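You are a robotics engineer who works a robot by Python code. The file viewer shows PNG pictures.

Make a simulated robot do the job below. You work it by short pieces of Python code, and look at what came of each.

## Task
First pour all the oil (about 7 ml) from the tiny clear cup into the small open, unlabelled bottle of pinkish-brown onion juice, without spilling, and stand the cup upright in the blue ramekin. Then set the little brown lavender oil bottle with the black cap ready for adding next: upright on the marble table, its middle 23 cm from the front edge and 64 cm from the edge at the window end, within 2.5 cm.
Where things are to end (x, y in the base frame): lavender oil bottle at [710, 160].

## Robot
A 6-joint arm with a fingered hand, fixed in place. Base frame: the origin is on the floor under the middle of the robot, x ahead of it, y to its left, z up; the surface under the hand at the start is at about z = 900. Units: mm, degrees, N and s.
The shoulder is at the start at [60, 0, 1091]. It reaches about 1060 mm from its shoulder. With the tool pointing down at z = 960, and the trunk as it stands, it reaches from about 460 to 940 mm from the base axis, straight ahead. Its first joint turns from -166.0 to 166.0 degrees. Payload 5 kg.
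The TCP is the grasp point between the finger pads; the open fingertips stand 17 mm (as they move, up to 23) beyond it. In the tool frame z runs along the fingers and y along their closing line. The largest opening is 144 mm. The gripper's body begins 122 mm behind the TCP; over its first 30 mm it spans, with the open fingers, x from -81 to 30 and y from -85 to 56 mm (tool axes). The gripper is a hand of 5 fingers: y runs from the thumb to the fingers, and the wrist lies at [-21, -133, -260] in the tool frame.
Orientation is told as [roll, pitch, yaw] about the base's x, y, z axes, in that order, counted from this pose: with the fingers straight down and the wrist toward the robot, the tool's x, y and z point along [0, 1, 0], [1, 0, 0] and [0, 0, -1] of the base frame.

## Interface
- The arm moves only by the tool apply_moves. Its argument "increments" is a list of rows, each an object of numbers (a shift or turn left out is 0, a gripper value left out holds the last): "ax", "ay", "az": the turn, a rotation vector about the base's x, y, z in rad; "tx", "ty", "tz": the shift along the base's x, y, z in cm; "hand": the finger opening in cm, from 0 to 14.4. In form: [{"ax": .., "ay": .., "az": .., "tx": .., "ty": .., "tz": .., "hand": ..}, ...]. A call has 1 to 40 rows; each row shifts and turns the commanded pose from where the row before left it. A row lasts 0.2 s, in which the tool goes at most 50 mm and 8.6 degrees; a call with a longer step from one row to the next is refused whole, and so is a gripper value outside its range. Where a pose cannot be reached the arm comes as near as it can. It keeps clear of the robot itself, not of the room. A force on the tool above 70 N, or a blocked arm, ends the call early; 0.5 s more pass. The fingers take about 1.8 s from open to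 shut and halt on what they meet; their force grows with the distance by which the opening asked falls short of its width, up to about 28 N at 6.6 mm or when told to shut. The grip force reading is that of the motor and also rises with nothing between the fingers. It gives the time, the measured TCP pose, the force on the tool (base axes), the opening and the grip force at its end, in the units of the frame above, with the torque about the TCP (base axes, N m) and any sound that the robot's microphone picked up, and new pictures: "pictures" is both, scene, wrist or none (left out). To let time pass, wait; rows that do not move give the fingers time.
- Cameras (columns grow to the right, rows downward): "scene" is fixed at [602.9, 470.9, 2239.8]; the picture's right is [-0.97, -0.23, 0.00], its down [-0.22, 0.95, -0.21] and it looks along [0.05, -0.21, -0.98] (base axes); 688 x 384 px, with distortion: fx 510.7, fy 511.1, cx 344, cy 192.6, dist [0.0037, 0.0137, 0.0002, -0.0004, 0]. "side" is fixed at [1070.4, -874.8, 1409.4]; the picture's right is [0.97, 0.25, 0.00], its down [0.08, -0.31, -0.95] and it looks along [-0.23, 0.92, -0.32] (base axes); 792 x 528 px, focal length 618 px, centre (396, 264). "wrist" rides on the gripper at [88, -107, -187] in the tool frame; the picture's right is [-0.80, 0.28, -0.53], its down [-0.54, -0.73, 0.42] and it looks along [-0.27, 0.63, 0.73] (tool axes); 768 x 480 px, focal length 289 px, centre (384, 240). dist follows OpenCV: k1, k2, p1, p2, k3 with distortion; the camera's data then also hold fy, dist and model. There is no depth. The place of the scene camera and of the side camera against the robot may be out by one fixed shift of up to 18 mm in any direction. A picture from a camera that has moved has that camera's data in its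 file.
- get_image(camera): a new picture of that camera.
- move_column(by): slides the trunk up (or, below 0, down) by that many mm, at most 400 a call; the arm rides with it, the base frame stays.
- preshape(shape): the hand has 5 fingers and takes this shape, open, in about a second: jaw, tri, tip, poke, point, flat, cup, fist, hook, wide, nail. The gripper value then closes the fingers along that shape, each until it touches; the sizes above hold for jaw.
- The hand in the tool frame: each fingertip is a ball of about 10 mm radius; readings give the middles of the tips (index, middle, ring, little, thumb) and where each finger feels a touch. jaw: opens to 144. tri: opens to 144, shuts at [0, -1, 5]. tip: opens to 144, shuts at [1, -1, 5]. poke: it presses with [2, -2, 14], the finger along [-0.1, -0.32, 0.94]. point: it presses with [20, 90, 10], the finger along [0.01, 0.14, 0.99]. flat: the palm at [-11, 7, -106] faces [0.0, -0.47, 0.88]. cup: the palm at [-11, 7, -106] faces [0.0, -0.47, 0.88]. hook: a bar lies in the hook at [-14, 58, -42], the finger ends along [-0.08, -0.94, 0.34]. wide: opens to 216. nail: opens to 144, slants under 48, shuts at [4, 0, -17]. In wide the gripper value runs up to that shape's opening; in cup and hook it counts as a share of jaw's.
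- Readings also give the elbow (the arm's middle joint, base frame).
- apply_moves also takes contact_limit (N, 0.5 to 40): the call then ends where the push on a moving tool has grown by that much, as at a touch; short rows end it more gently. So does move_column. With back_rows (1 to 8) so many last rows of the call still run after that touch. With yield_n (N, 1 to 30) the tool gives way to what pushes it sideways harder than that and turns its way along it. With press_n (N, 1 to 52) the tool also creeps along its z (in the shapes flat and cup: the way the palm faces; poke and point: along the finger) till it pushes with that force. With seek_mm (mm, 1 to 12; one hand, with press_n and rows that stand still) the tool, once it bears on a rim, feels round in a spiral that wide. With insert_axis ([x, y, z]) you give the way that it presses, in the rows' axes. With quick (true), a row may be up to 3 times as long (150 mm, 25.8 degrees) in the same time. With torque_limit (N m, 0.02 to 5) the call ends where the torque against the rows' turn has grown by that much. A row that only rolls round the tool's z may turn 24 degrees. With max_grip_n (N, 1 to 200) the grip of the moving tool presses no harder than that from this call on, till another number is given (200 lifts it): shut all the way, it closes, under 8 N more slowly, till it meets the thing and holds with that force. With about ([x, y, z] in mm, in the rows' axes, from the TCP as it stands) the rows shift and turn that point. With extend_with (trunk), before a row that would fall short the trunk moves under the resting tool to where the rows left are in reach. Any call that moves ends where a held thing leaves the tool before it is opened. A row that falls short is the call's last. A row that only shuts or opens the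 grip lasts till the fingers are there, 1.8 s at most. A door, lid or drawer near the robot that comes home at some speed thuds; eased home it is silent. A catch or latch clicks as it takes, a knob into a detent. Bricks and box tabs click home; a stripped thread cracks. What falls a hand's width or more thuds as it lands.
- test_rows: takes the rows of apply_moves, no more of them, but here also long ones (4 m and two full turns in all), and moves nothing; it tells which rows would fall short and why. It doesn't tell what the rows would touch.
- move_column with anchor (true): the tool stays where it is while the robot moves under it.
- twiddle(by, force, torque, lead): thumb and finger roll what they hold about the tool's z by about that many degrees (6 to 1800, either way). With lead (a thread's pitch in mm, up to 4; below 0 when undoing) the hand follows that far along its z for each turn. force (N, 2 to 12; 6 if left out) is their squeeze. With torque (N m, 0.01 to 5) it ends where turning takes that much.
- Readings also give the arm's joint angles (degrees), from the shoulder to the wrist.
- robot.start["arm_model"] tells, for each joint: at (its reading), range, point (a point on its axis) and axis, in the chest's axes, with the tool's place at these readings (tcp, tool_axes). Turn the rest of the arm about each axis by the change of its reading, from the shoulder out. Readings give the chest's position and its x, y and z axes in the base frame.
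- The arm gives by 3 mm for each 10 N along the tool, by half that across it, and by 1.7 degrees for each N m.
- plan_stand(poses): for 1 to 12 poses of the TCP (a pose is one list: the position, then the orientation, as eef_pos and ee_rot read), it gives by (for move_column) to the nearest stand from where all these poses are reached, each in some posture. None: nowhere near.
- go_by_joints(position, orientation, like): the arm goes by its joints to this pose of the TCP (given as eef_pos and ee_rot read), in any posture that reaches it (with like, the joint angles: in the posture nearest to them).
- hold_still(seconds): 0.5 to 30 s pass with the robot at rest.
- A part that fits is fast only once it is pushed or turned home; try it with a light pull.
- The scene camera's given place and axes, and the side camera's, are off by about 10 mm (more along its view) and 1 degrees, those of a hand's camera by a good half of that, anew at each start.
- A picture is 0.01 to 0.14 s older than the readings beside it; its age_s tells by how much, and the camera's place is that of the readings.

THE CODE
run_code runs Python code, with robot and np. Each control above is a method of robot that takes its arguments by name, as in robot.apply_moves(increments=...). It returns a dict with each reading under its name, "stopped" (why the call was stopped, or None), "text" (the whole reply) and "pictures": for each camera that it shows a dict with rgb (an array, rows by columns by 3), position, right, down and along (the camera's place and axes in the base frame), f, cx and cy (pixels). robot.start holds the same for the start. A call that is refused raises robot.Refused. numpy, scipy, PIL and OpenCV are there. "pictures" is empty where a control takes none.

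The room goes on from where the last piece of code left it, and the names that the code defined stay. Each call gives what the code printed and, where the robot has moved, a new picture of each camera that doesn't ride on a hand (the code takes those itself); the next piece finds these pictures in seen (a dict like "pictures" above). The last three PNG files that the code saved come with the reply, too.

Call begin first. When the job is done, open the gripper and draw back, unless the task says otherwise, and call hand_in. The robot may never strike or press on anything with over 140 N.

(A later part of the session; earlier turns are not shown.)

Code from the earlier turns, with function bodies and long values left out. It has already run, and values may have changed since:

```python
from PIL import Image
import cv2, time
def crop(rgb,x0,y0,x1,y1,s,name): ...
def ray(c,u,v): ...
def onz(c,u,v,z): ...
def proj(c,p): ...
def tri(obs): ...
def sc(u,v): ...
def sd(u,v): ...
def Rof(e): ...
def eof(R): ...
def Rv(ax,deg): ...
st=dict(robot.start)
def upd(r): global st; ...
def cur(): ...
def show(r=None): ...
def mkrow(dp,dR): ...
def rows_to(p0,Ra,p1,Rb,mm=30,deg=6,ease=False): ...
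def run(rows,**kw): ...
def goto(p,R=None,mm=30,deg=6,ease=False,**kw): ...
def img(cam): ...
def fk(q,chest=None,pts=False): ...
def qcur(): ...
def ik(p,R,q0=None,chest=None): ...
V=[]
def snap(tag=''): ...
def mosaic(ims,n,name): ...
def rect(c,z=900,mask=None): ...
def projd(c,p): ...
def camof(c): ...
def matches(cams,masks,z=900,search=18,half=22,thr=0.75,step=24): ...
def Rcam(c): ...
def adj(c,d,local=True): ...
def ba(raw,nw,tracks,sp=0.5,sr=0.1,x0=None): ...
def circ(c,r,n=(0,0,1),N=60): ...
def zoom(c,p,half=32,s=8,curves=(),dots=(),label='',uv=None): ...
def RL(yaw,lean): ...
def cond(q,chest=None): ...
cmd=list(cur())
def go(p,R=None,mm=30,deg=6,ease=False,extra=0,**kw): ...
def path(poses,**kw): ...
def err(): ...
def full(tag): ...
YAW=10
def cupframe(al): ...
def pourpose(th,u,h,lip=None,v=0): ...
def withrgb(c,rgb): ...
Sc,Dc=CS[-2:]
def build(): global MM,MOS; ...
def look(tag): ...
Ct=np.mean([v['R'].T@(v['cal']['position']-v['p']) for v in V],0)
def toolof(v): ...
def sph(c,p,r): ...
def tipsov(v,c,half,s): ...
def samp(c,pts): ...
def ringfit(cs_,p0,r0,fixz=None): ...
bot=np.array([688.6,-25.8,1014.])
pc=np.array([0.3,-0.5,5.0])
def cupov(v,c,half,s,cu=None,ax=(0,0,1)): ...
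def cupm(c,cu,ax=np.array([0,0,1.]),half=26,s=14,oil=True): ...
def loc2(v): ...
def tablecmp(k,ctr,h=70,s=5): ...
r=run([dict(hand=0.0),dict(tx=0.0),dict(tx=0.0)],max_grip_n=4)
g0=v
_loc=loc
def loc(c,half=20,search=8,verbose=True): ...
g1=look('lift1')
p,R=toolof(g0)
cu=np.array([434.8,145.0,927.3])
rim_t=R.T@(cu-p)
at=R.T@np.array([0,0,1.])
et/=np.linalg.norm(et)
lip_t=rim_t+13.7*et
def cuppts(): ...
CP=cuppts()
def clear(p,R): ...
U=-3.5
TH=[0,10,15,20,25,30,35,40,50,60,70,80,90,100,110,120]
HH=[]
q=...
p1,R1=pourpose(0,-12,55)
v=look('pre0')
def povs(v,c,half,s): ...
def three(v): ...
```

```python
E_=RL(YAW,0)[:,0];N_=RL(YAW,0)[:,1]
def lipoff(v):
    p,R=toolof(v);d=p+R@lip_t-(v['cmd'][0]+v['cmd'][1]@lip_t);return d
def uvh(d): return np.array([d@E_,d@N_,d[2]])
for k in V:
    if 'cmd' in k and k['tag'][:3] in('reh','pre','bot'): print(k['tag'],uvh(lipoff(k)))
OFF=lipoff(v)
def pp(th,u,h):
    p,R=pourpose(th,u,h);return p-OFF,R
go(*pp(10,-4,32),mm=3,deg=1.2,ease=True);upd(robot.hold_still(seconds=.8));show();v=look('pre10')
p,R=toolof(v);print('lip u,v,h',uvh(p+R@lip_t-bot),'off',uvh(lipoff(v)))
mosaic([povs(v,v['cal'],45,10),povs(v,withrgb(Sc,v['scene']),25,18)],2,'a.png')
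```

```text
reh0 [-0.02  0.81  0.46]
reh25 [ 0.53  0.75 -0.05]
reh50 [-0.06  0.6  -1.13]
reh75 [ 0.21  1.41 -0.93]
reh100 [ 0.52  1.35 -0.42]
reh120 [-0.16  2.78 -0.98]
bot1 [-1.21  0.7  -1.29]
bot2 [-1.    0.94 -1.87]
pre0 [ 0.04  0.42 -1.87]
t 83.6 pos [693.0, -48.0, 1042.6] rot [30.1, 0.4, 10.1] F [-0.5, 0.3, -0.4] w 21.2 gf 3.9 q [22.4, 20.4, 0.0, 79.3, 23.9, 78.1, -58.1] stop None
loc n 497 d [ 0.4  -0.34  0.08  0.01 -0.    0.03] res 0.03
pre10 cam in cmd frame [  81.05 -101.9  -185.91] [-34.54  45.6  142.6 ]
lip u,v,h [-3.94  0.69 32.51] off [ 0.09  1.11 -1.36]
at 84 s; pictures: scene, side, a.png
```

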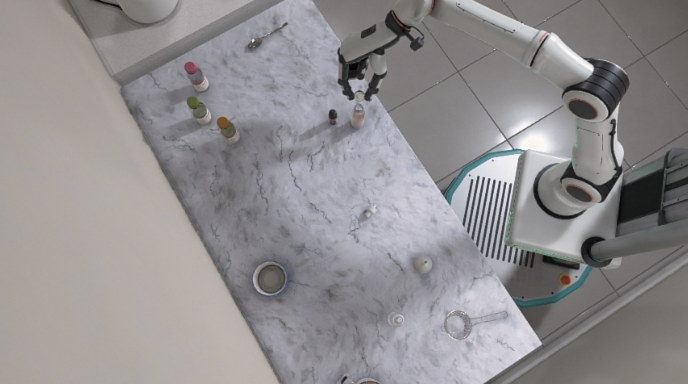

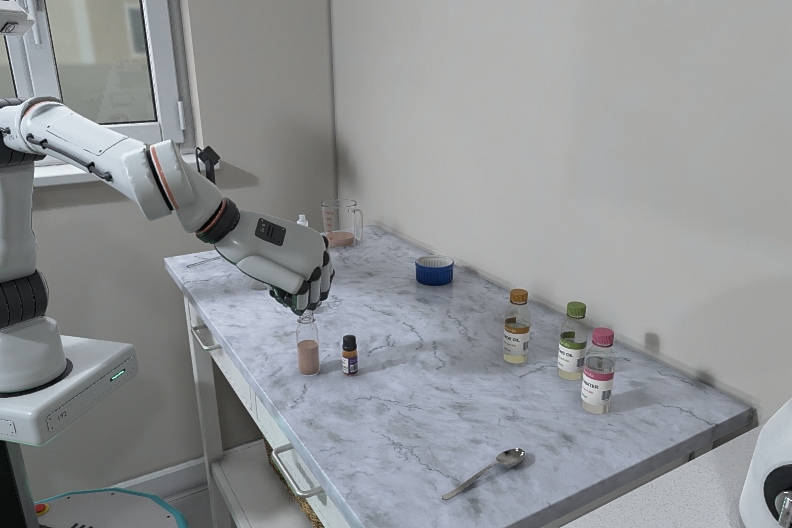

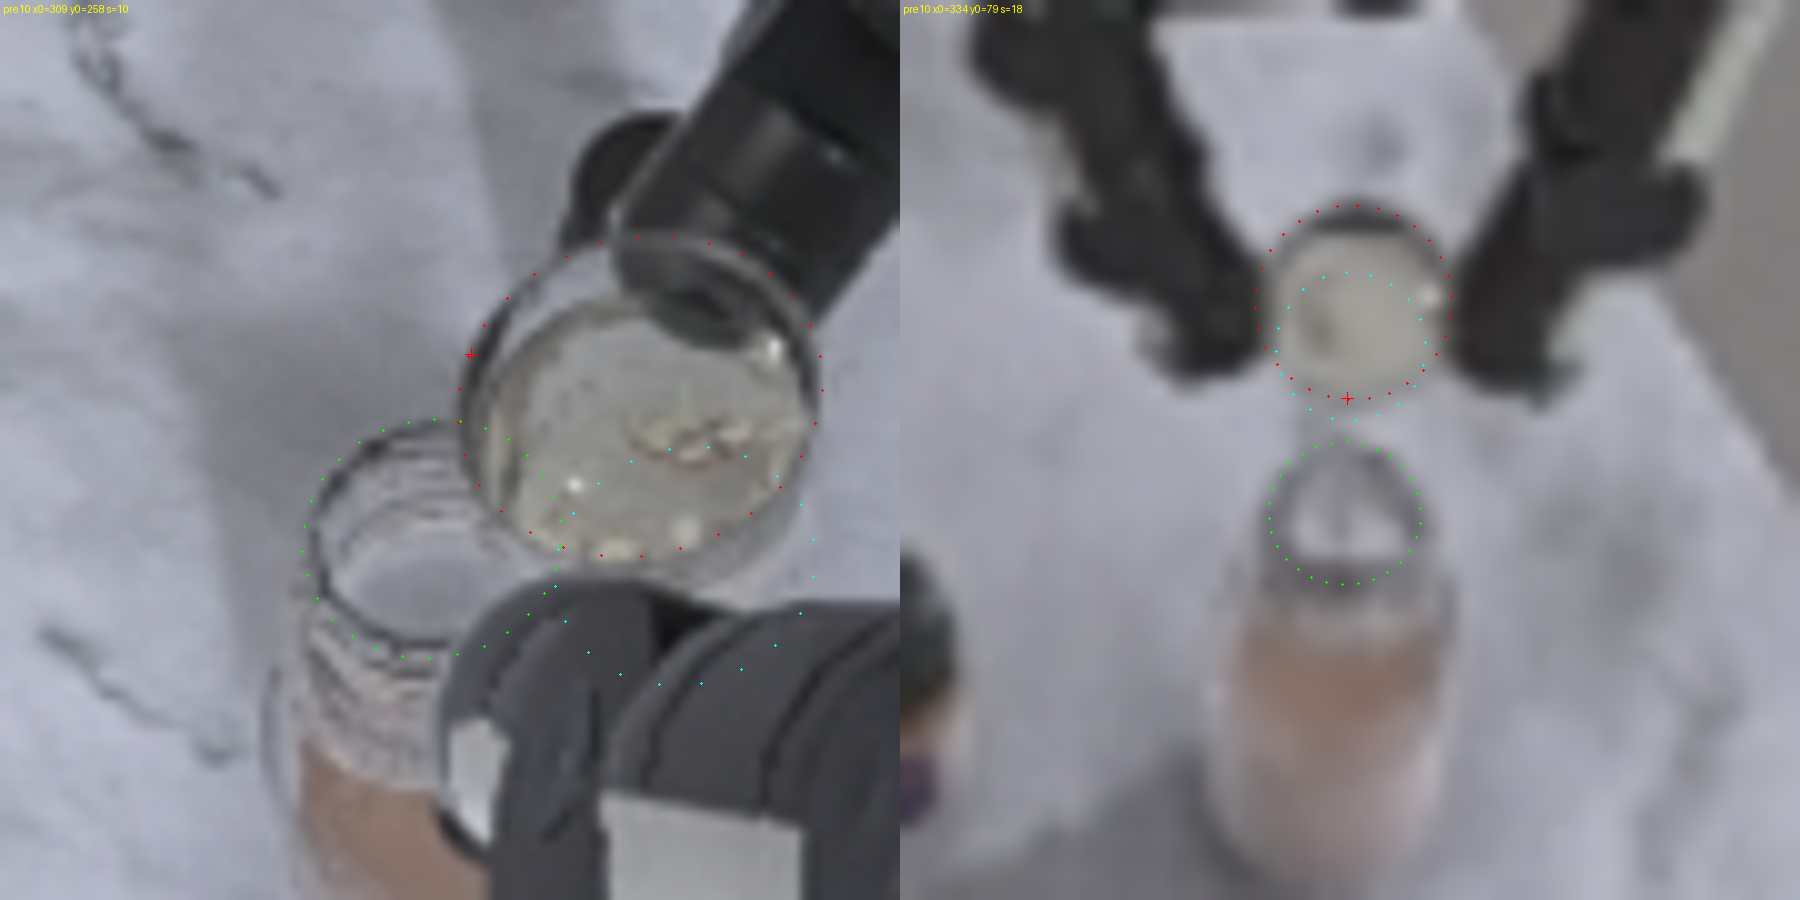

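```python
def pp(th):
    u=np.interp(th,[0,25,45,90,120],[-4,-4,-3.5,-3.5,-2.5]);h=np.interp(th,TH,HH)
    p,R=pourpose(th,u,h)
    off=-0.2*E_+np.interp(th,[0,50,90,120],[1,.9,1.4,2.2])*N_+np.array([0,0,np.interp(th,[10,50],[-1.4,-2.1])])
    return p-off,R
ref=v['side'][338:380,292:326].astype(np.float32)
def still(rgb):
    cc=cv2.matchTemplate(rgb[332:386,286:332].astype(np.float32),ref,cv2.TM_CCOEFF_NORMED);_,mv,_,ij=cv2.minMaxLoc(cc);return mv>.75 and abs(ij[0]-6)<=1 and abs(ij[1]-6)<=1
go(*pp(13),mm=1.5,deg=1,ease=True)
PR=[];ok=still(img('side')['rgb']);print('bottle in place',ok)
th0=13
if ok:
  for th1,n in ((52,24),(92,24),(120,14)):
    r=path([pp(t) for t in np.linspace(th0,th1,n+1)[1:]]);th0=th1
    sdp=img('side')['rgb'];c=snap(f'pour{th1}');c['side']=sdp;c['cmd']=(cmd[0].copy(),cmd[1].copy());c['tips']=np.array(st['fingertips']);PR.append(c)
    show()
    if r['stopped'] or not still(sdp):
        print('ABORT');
        if not r['stopped']: path([pp(t) for t in np.linspace(th1,10,8)[1:]])
        break
  else:
    upd(robot.hold_still(seconds=4));print(st['text']);PR.append(full('pour_end'))
ims=[]
for c in PR:
    c['cal']=loc(c);p,R=toolof(c);print(c['tag'],'lip',uvh(p+R@lip_t-bot))
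mosaic([zoom(c['cal'],None,55,8,uv=(350,305),label=c['tag']) for c in PR],2,'a.png')
mosaic([zoom(withrgb(Dc,c['side']),None,55,8,uv=(310,330),label=c['tag']) for c in PR],2,'b.png')
```

```text
bottle in place True
t 89.9 pos [692.8, -45.6, 1032.6] rot [-11.8, 0.4, 9.9] F [0.4, -0.3, 0.8] w 21.2 gf 3.8 q [4.2, 7.8, 0.0, 91.0, -14.4, 50.1, -30.6] stop None
t 95.7 pos [690.7, -35.6, 1035.5] rot [-51.8, 0.0, 9.6] F [0.2, 0.0, -0.8] w 21.2 gf 4.7 q [-15.6, 7.5, 0.0, 102.4, -82.4, 56.0, 11.2] stop None
ABORT
Traceback (most recent call last):
  File "code25", line 20, in <module>
    if not r['stopped']: path([pp(t) for t in np.linspace(th1,10,8)[1:]])
                         ~~~~^^^^^^^^^^^^^^^^^^^^^^^^^^^^^^^^^^^^^^^^^^^^
  File "code12", line 12, in path
    r=run(rows,**kw); cmd[:]=list(cur()) if r['stopped'] else [np.array(p0,float),Ra]
  File "code3", line 27, in run
    r=upd(robot.apply_moves(increments=rows[i:i+40],**kw))
          ~~~~~~~~~~~~~~~~~^^^^^^^^^^^^^^^^^^^^^^^^^^^^^^
Refused: row 1 steps farther than a row can; nothing moved
at 96 s; pictures: scene, side
```

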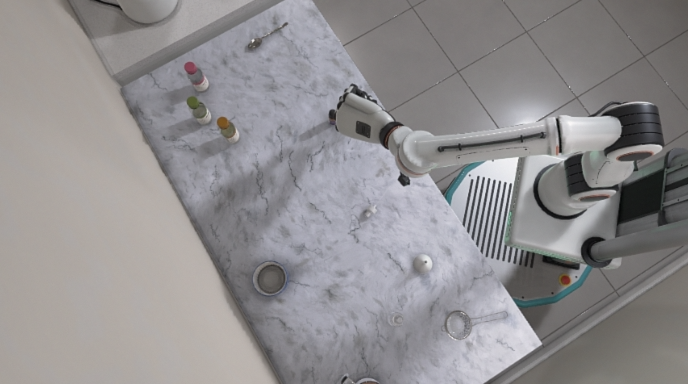

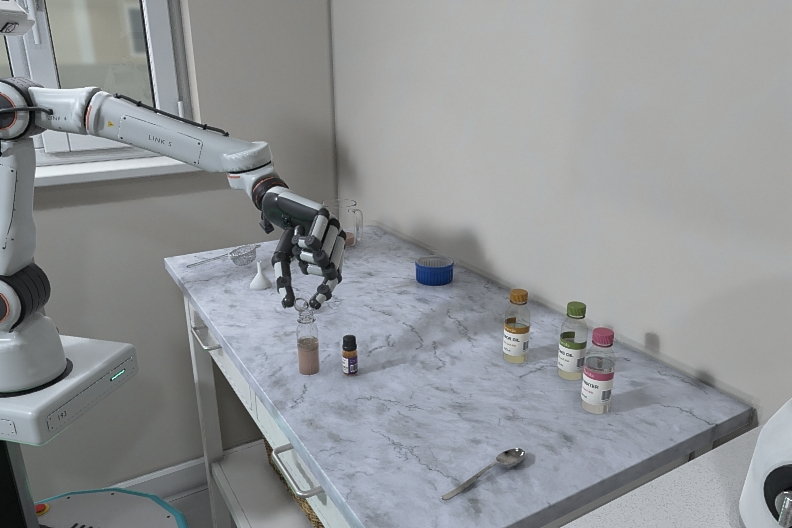

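```python
cc=cv2.matchTemplate(PR[-1]['side'][332:386,286:332].astype(np.float32),ref,cv2.TM_CCOEFF_NORMED);print(cv2.minMaxLoc(cc))
now=full('now92')
for c in PR+[now]:
    c['cal']=loc(c);p,R=toolof(c);print(c['tag'],'lip',uvh(p+R@lip_t-bot))
mosaic([zoom(c['cal'],None,75,4,uv=(330,305),label=c['tag']) for c in PR+[now]],3,'a.png')
mosaic([zoom(withrgb(Dc,c['side']),None,55,8,uv=(310,335),label=c['tag']) for c in [v]+PR+[now]],2,'b.png')
mosaic([povs(c,c['cal'],45,10) for c in (PR[0],now)],2,'c.png')
```

```text
(0.17117072641849518, 0.8508234620094299, (12, 12), (6, 4))
loc n 330 d [-0.29 -0.21 -0.12  0.05 -0.06 -0.05] res 0.05
pour52 lip [-3.92  0.39  8.99]
loc n 204 d [ 0.39  0.03  0.46 -0.04  0.    0.02] res 0.05
pour92 lip [-3.85 -0.68  4.52]
loc n 202 d [ 0.38  0.42  0.39 -0.04  0.    0.02] res 0.04
now92 lip [-4.15 -1.04  4.65]
at 97 s; pictures: a.png, b.png, c.png
```

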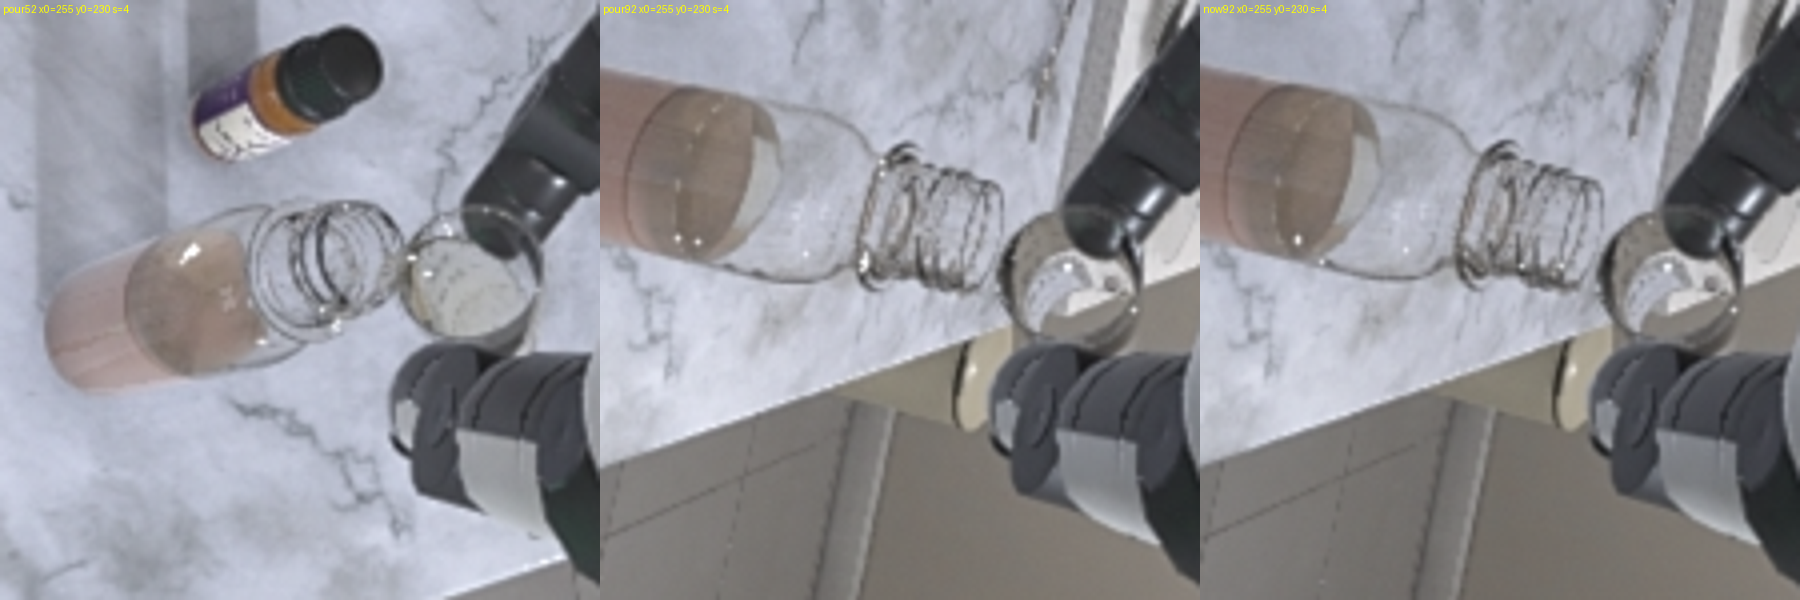

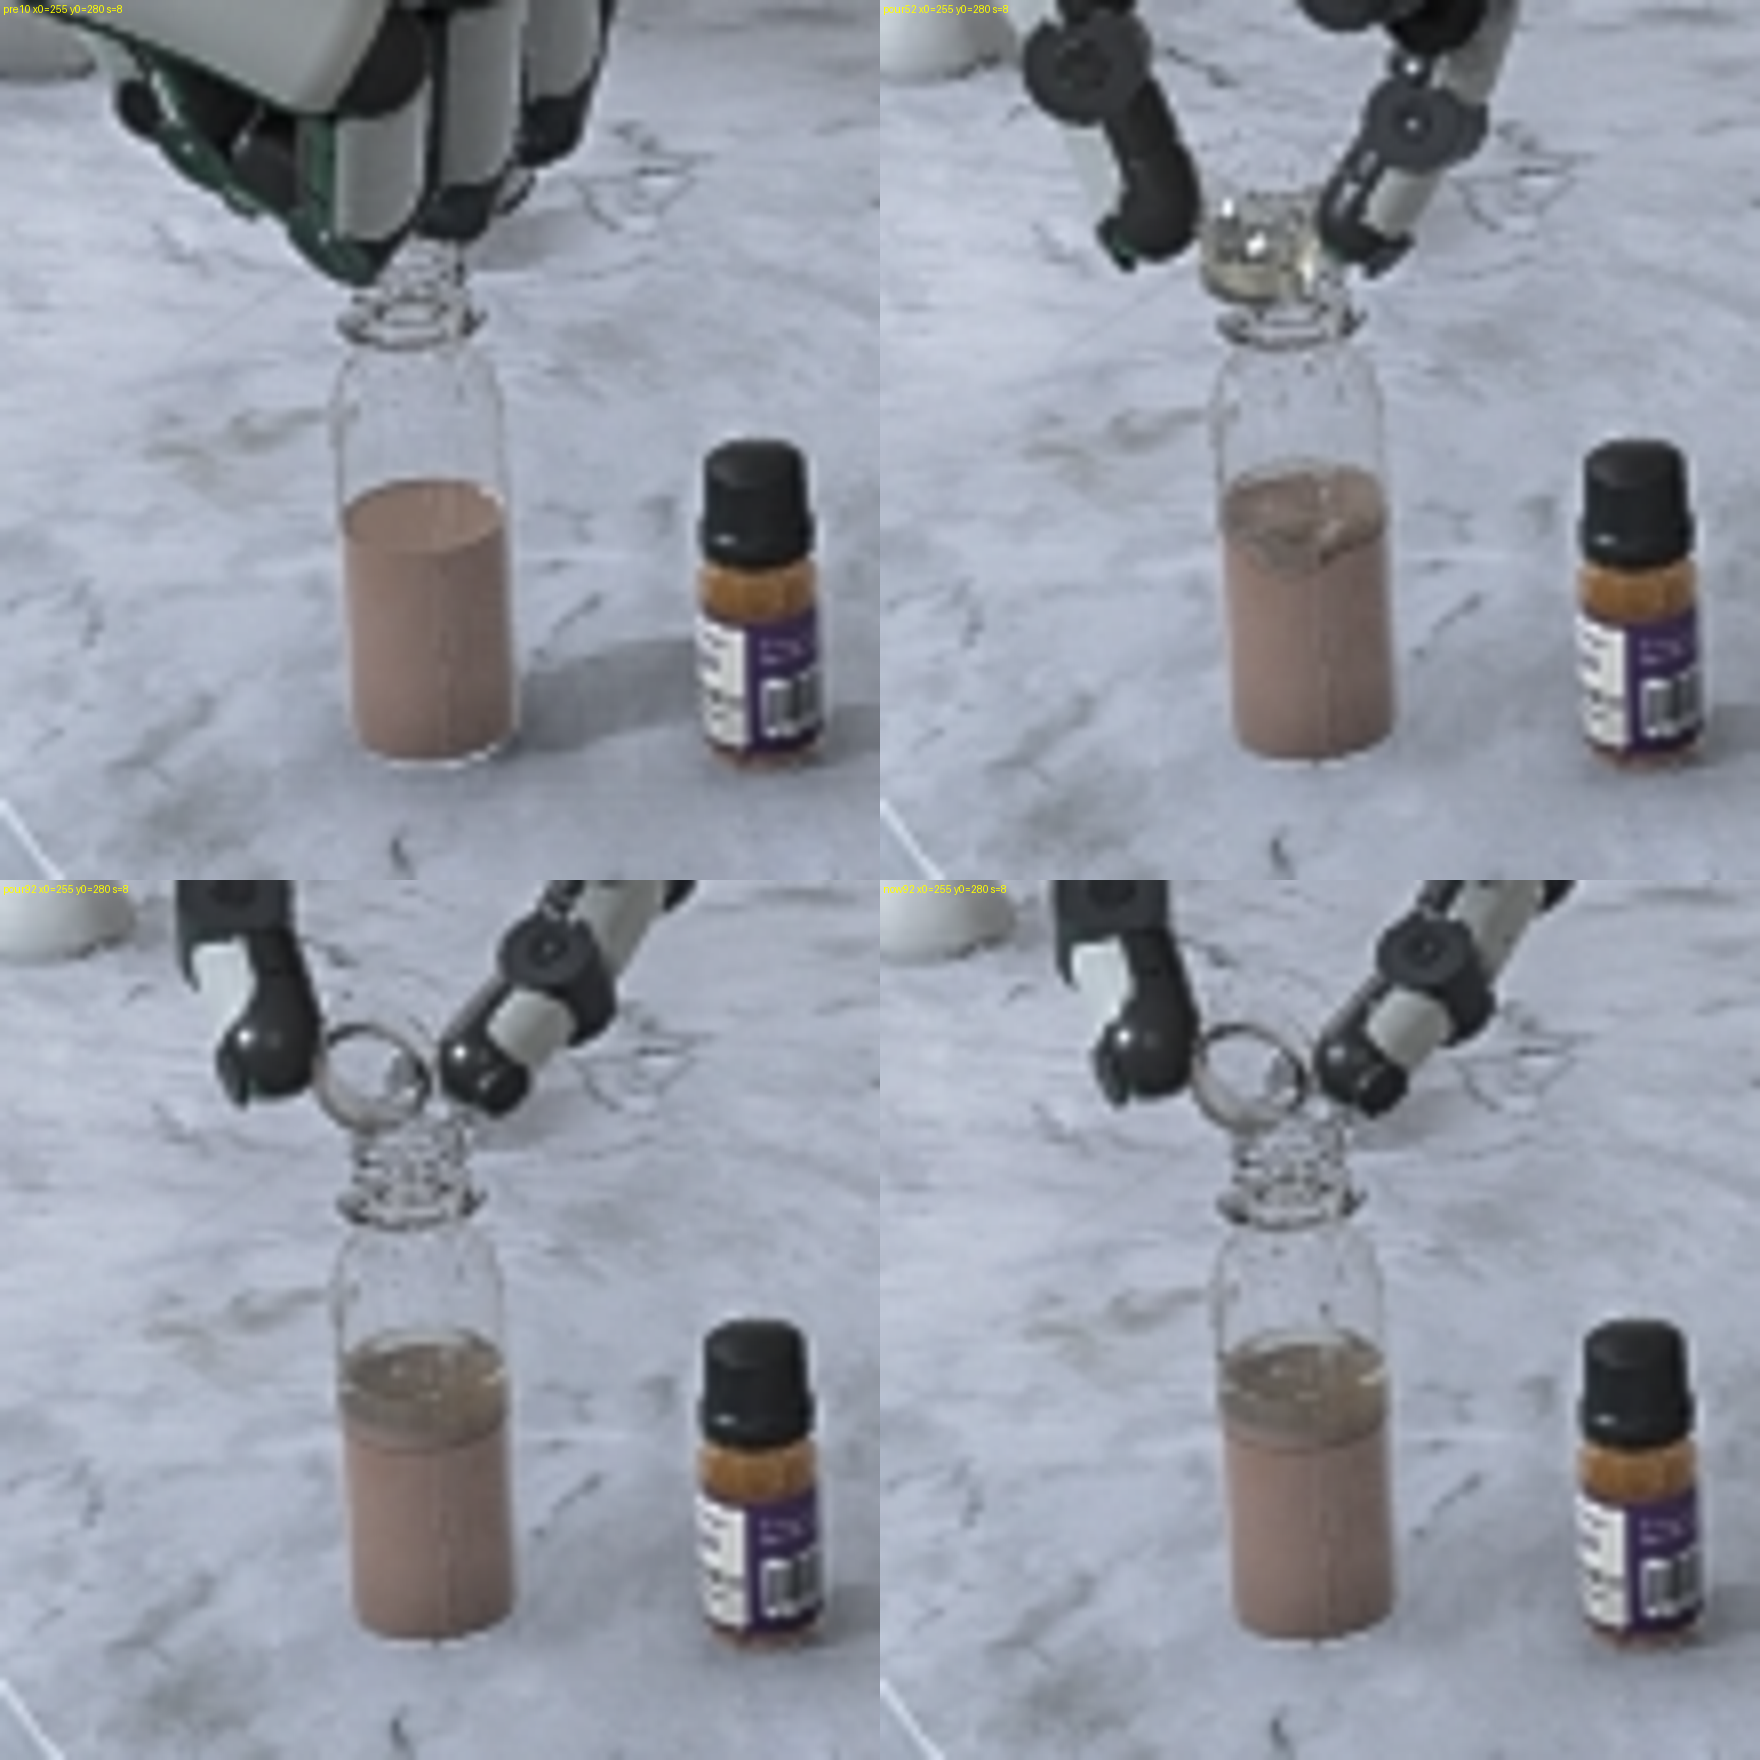

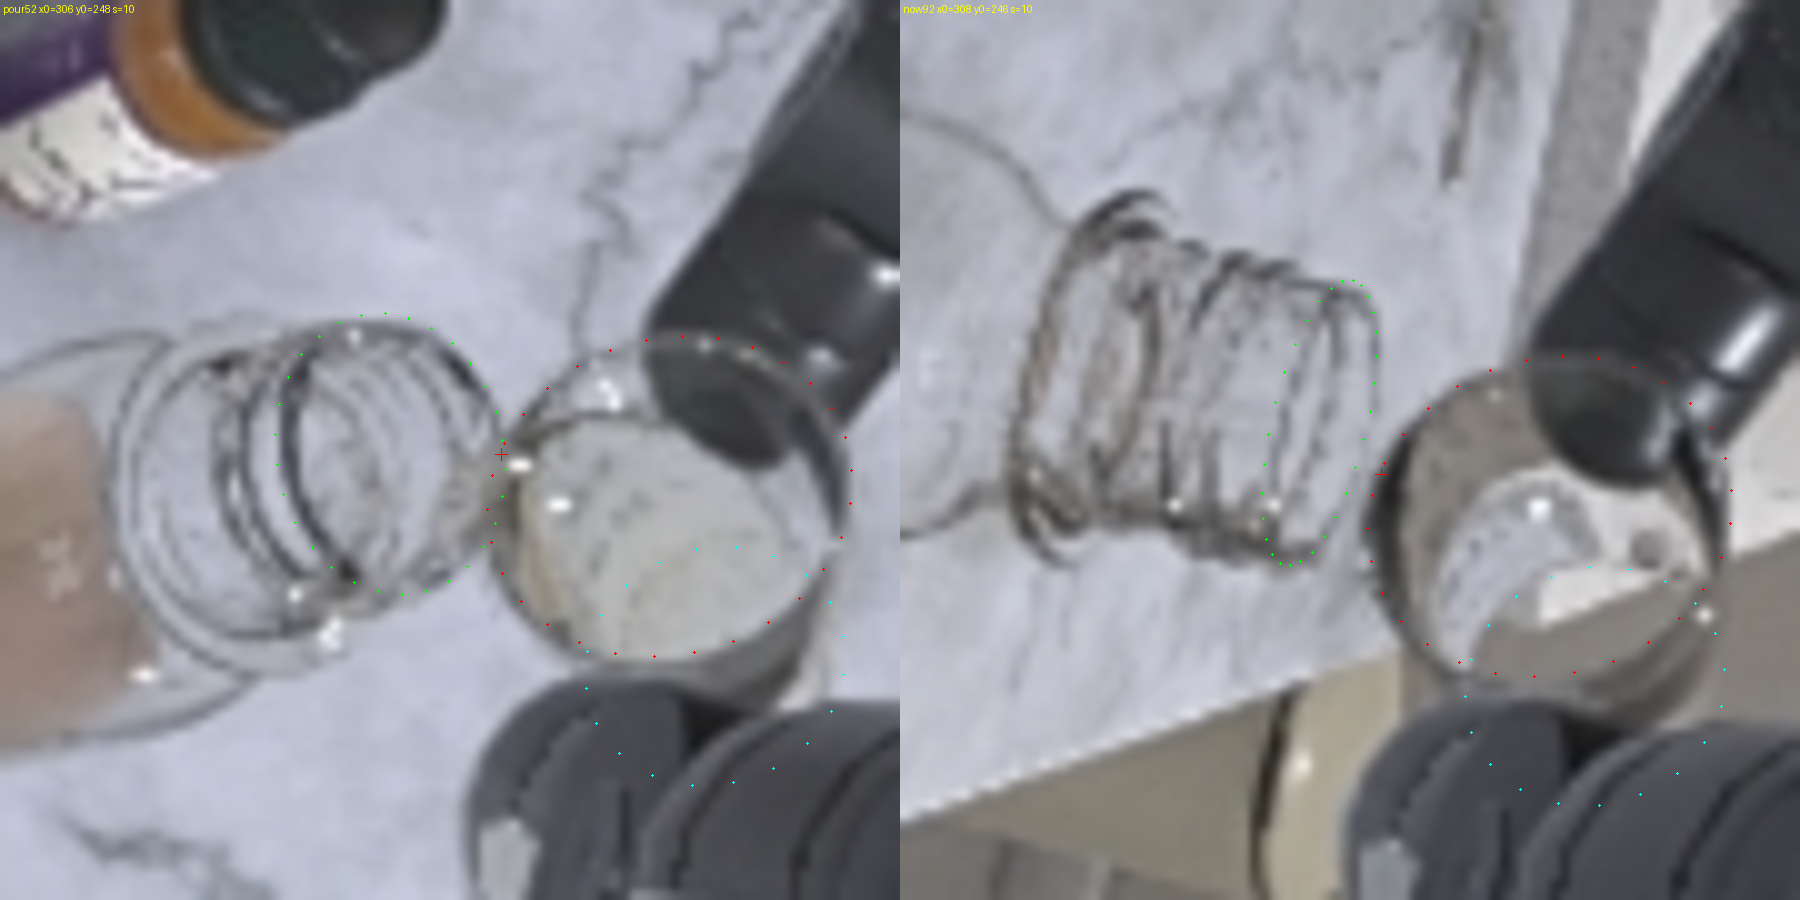

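```python
def pp2(th):
    p,R=pp(th);return p+np.interp(th,[92,100,120],[0,1,1])*(1.0*E_+1.2*N_),R
r=path([pp2(t) for t in np.linspace(92,120,15)[1:]]);show()
c1=look('p120a');p,R=toolof(c1);print('lip',uvh(p+R@lip_t-bot))
upd(robot.hold_still(seconds=8));show();c2=look('p120b')
mosaic([zoom(c['cal'],None,75,6,uv=(330,290),label=c['tag']) for c in (c1,c2)],2,'a.png')
mosaic([zoom(withrgb(Dc,c['side']),None,55,8,uv=(310,335),label=c['tag']) for c in (c1,c2)],2,'b.png')
Image.fromarray(c2['rgb']).resize((1536,960),Image.BICUBIC).save('c.png')
```

```text
t 100.3 pos [689.9, -24.6, 1036.8] rot [-79.9, 0.3, 10.0] F [0.7, 0.0, 0.1] w 21.2 gf 4.3 q [-23.8, 15.6, 0.0, 108.3, -118.3, 77.8, 17.6] stop None
loc n 32 d [ 0.8   0.32  1.03 -0.12  0.04 -0.03] res 0.07
p120a cam in cmd frame [  81.98 -103.11 -186.74] [-34.21  45.82 142.21]
lip [-1.35 -0.24  5.1 ]
t 110.0 pos [689.9, -24.8, 1036.9] rot [-79.9, 0.3, 9.9] F [-1.3, 0.1, -0.8] w 21.2 gf 3.9 q [-23.8, 15.6, 0.0, 108.2, -118.3, 77.8, 17.5] stop None
loc n 31 d [ 0.65  0.16  1.17 -0.15  0.06 -0.06] res 0.07
p120b cam in cmd frame [  81.94 -102.86 -186.54] [-34.21  45.76 142.22]
at 110 s; pictures: scene, side, a.png, b.png, c.png
```

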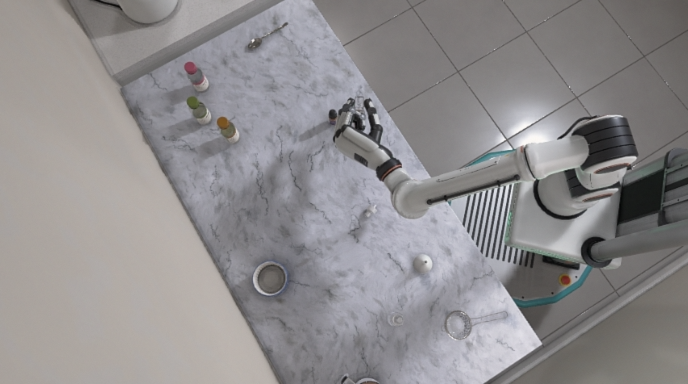

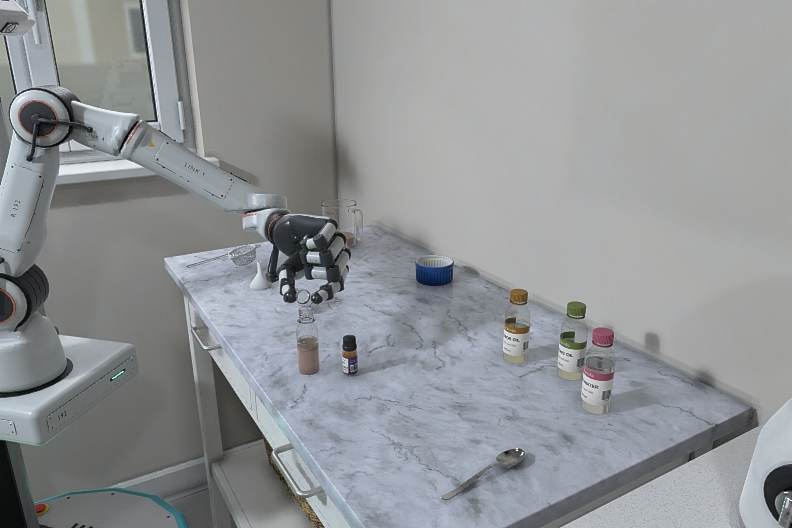

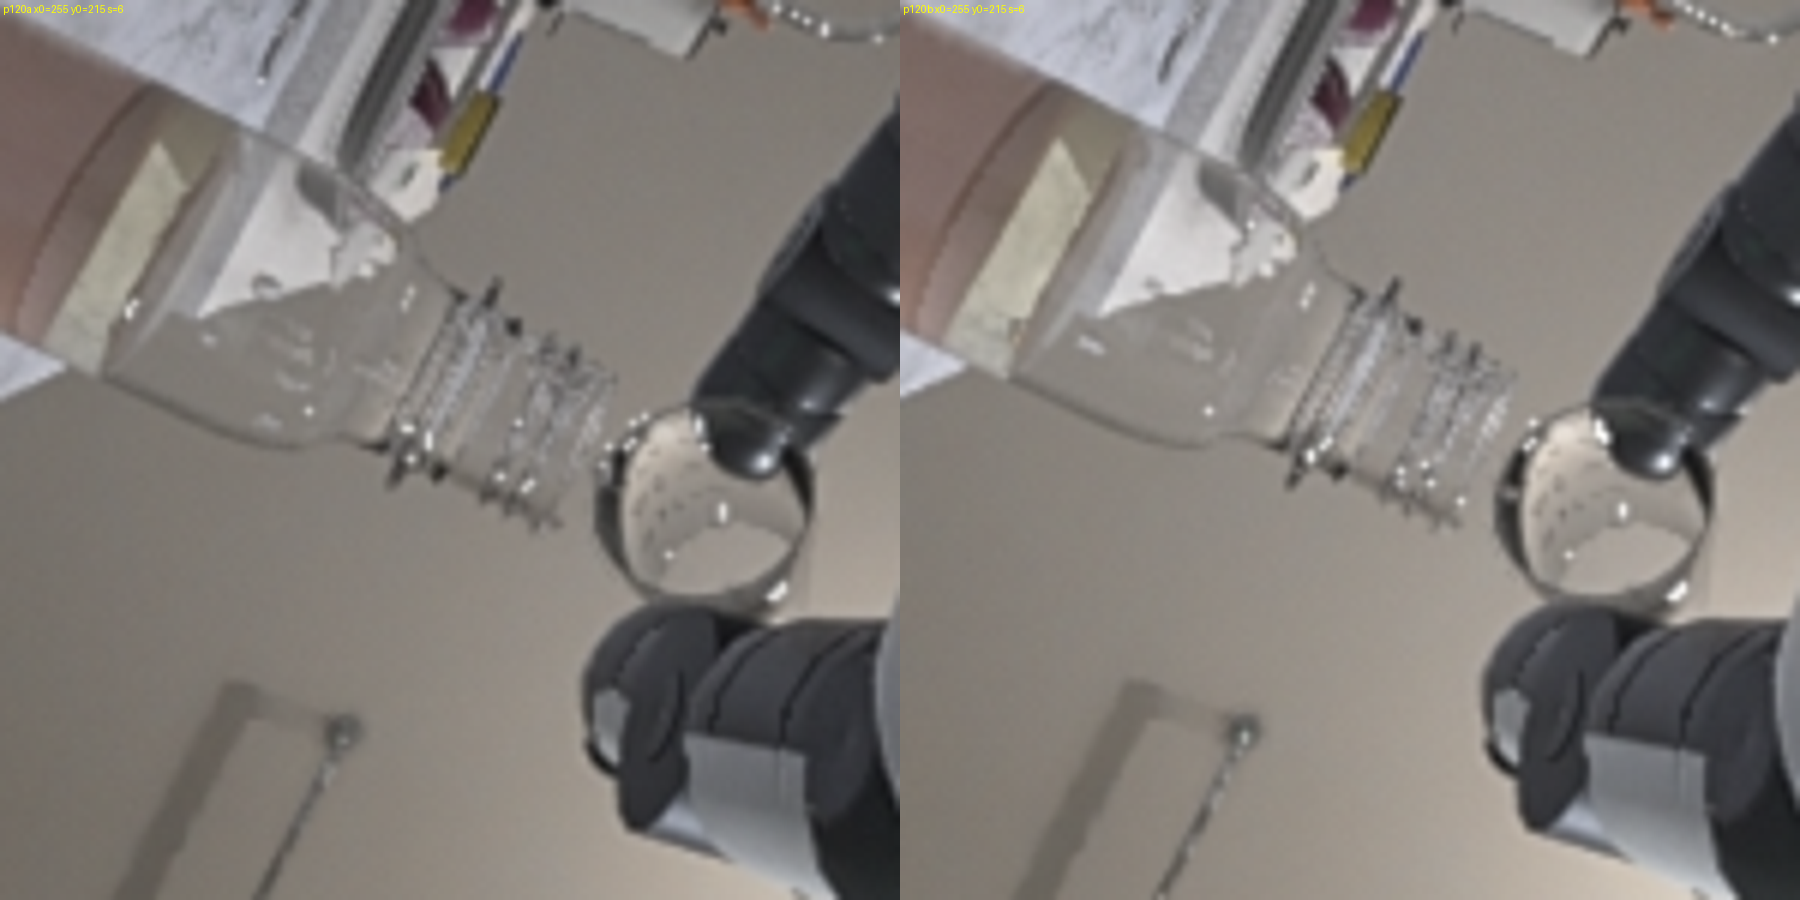

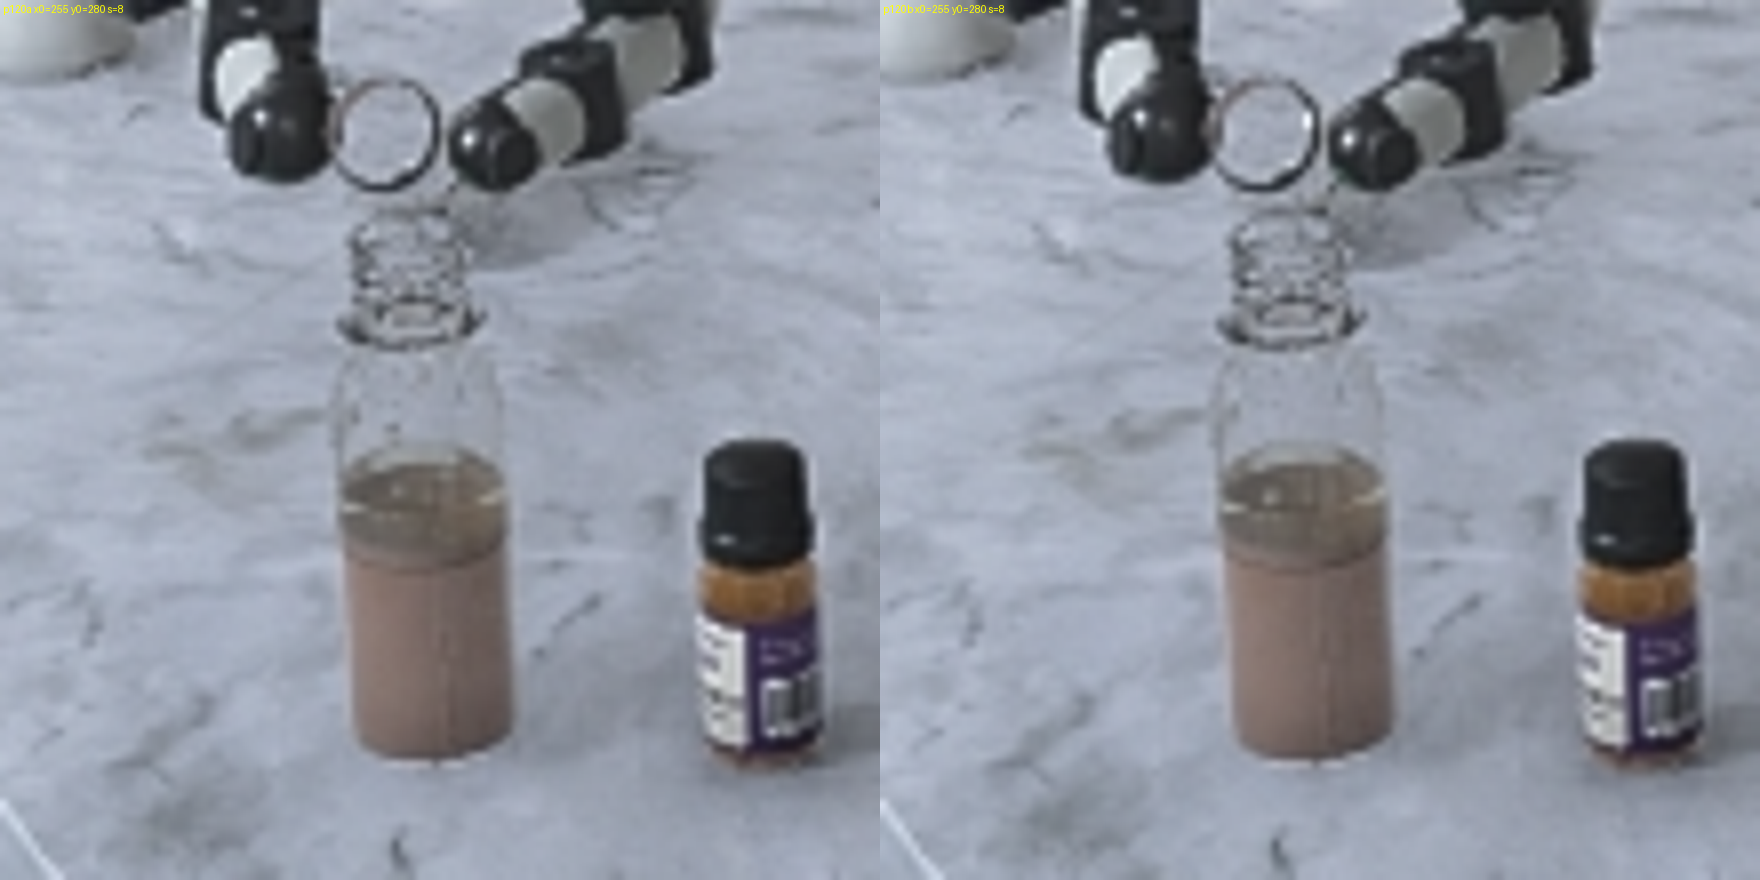

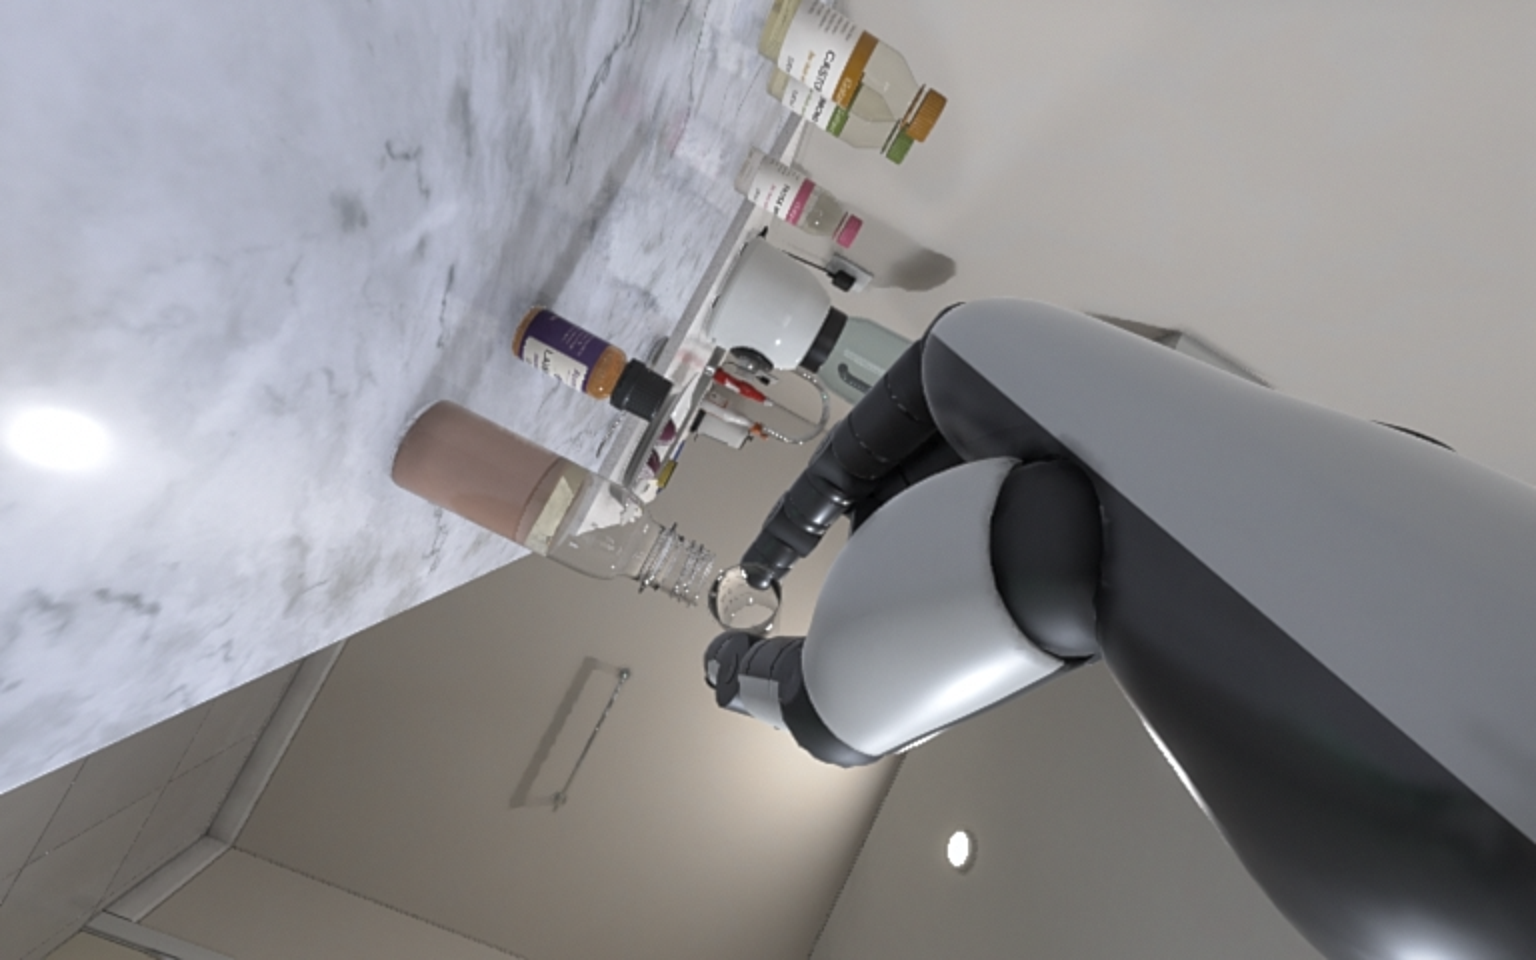

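```python
upd(robot.hold_still(seconds=6))
def pb(th):
    p,R=pp2(th);return p+[0,0,np.interp(th,[0,60,110,120],[14,8,2,0])],R
r=path([pb(t) for t in np.linspace(120,0,37)[1:]]);show()
go(cmd[0]+[0,0,30],mm=10)
spot=np.array([740,300.])
q=qcur()
for nm,p_,R_ in (('set',[*spot,920],RL(25,-40)),('top',[*spot,920],RL(20,0)),('ram',[807,450,925],RL(20,0)),('ramhi',[807,450,1000],RL(20,0))):
    q,e=ik(np.array(p_,float),R_,q);print(nm,round(e,1),round(cond(q),2),q.round(),fk(q,pts=True)[2][[2,4,5]].round().tolist())
go([720,200,1085],RL(20,-40),mm=25,ease=True)
go([*spot,990],RL(25,-40),mm=20,ease=True);upd(robot.hold_still(seconds=.6));show();v=look('carry')
mosaic([zoom(v['cal'],None,45,8,uv=(375,303)),zoom(withrgb(Dc,v['side']),None,60,6,uv=(315,345))],2,'a.png')
```

```text
t 124.0 pos [693.2, -46.2, 1049.0] rot [40.2, 0.6, 10.2] F [-0.5, -0.1, 0.1] w 21.2 gf 4.1 q [25.2, 24.1, 0.0, 77.2, 28.7, 85.8, -60.7] stop None
set 0.0 0.29 [ -7.  38.  75.  43.  61. -53.] [[306.0, 29.0, 1227.0], [697.0, 77.0, 1106.0], [720.0, 128.0, 1063.0]]
top 0.0 0.3 [-23.  29.  78. -14.  42.  -7.] [[249.0, 79.0, 1262.0], [622.0, 234.0, 1180.0], [662.0, 249.0, 1124.0]]
ram 0.3 0.0 [-31.  68.  12. -29.  76.  -9.] [[351.0, 178.0, 1071.0], [689.0, 384.0, 1185.0], [728.0, 399.0, 1129.0]]
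ramhi 17.6 0.0 [-31.  62.  12. -30.  79. -11.] [[342.0, 172.0, 1101.0], [670.0, 373.0, 1250.0], [712.0, 388.0, 1196.0]]
t 132.7 pos [739.8, 300.1, 988.7] rot [39.9, 0.3, 24.9] F [0.7, 0.6, 0.9] w 20.6 gf 4.1 q [-6.9, 34.6, 0.0, 69.8, 35.8, 66.3, -45.8] stop None
loc n 182 d [-0.82  0.05  0.12  0.1   0.16 -0.06] res 0.04
carry cam in cmd frame [  81.22 -103.09 -185.41] [-34.86  45.8  142.44]
at 133 s; pictures: scene, side, a.png
```

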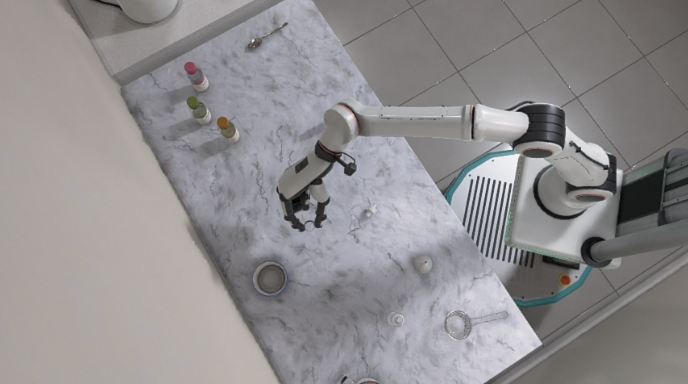

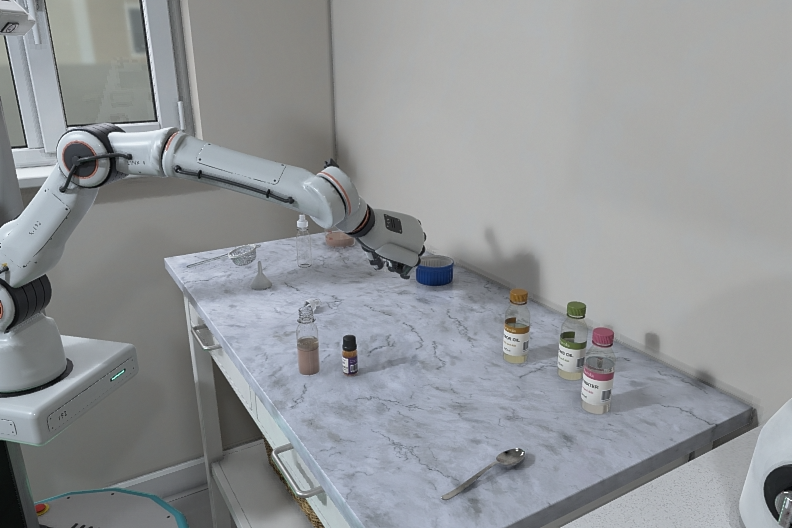

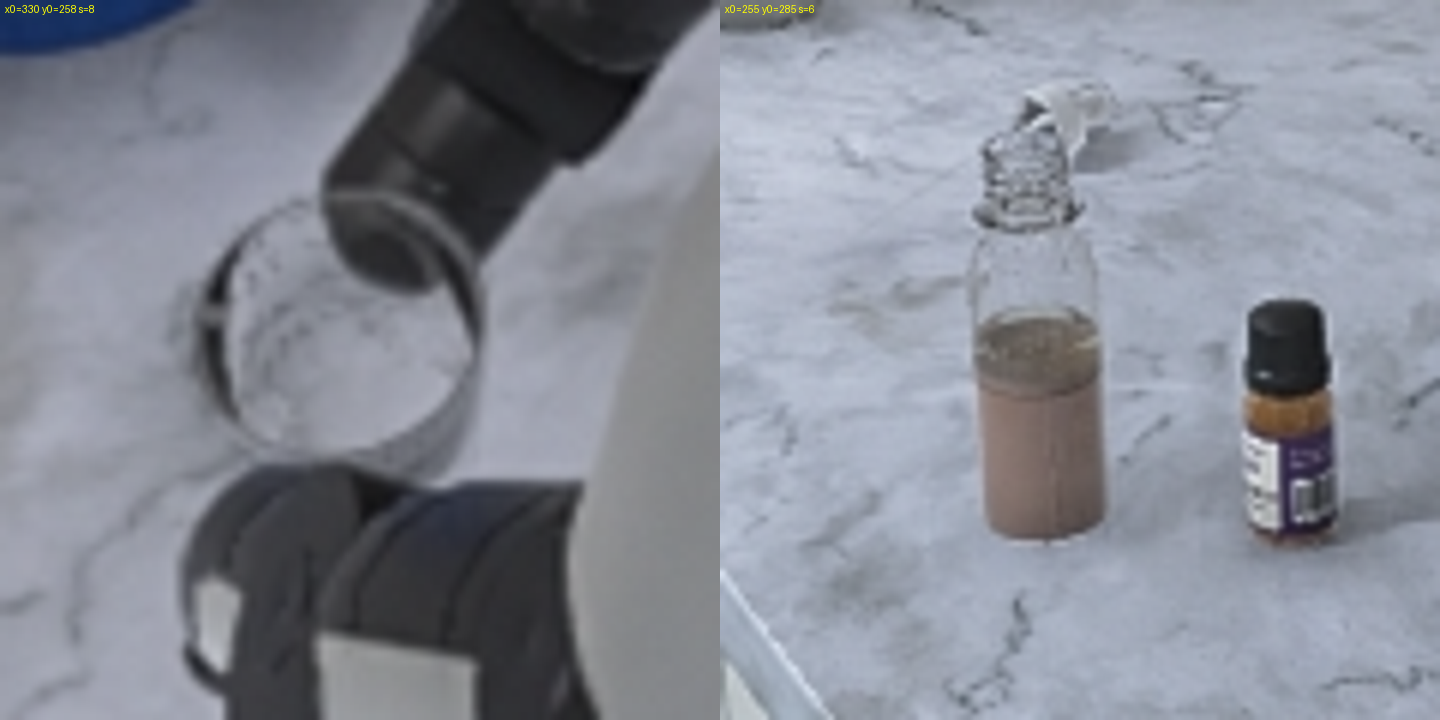

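```python
Rs=RL(25,-40);base_t=rim_t-26.8*at
p,R=toolof(v);off=p+R@base_t-(cmd[0]+cmd[1]@base_t)
go(np.array([*spot,900.5+6])-Rs@base_t-off,Rs,mm=8,ease=True);upd(robot.hold_still(seconds=.6));print(st['text']);v=look('set1')
p,R=toolof(v);print('base',p+R@base_t)
def held(v,c,half,s):
    p,R=toolof(v)
    return zoom(c,p+R@(rim_t-10*at),half,s,[circ(p+R@rim_t,13.9,R@at,N=30),circ(p+R@base_t,10.8,R@at,N=20)],[],v['tag'])
mosaic([held(g1,g1['cal'],30,12),held(v,v['cal'],30,12),held(v,withrgb(Sc,v['scene']),15,24),held(v,withrgb(Dc,v['side']),30,12)],2,'a.png')
```

```text
clock: 136.4
eef_pos: [741.4, 297.1, 926.1]
ee_rot: [39.9, 0.3, 24.9]
contact_force: [0.3, 0.2, 0.3]
mean force: [-0.03, -0.07, -0.28]
torque: [0.01, -0.02, -0.02]
grip_width: 20.4
grasp_force: 3.8
shape: tip
fingertips: [[0.6, 19.5, 5.9], [-11.4, -4.1, -77.8], [-36.8, -8.3, -88.1], [-51.7, -9.6, -95.4], [0.2, -23.4, 3.5]]
touch: [[1.3, 11.6, 5.3], -, -, -, [0.5, -13.7, 4.3]]
joint angles: [-6.6, 37.3, 0.0, 74.4, 41.6, 61.6, -51.9]
elbow: [300.2, 26.4, 1229.8]
trunk travel left (down, up): [-380.0, 210.0]
chest position: [1.9, 0.3, 970.9]
chest axes: [[1.0, 0.0, -0.0016], [0.0, 1.0, -0.0008], [0.0016, 0.0008, 1.0]]
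loc n 209 d [-0.32  0.05  0.96  0.08  0.16 -0.01] res 0.05
set1 cam in cmd frame [  81.34 -103.48 -185.49] [-34.85  45.8  142.45]
base [739.62 299.89 906.64]
at 136 s; pictures: scene, side, a.png
```

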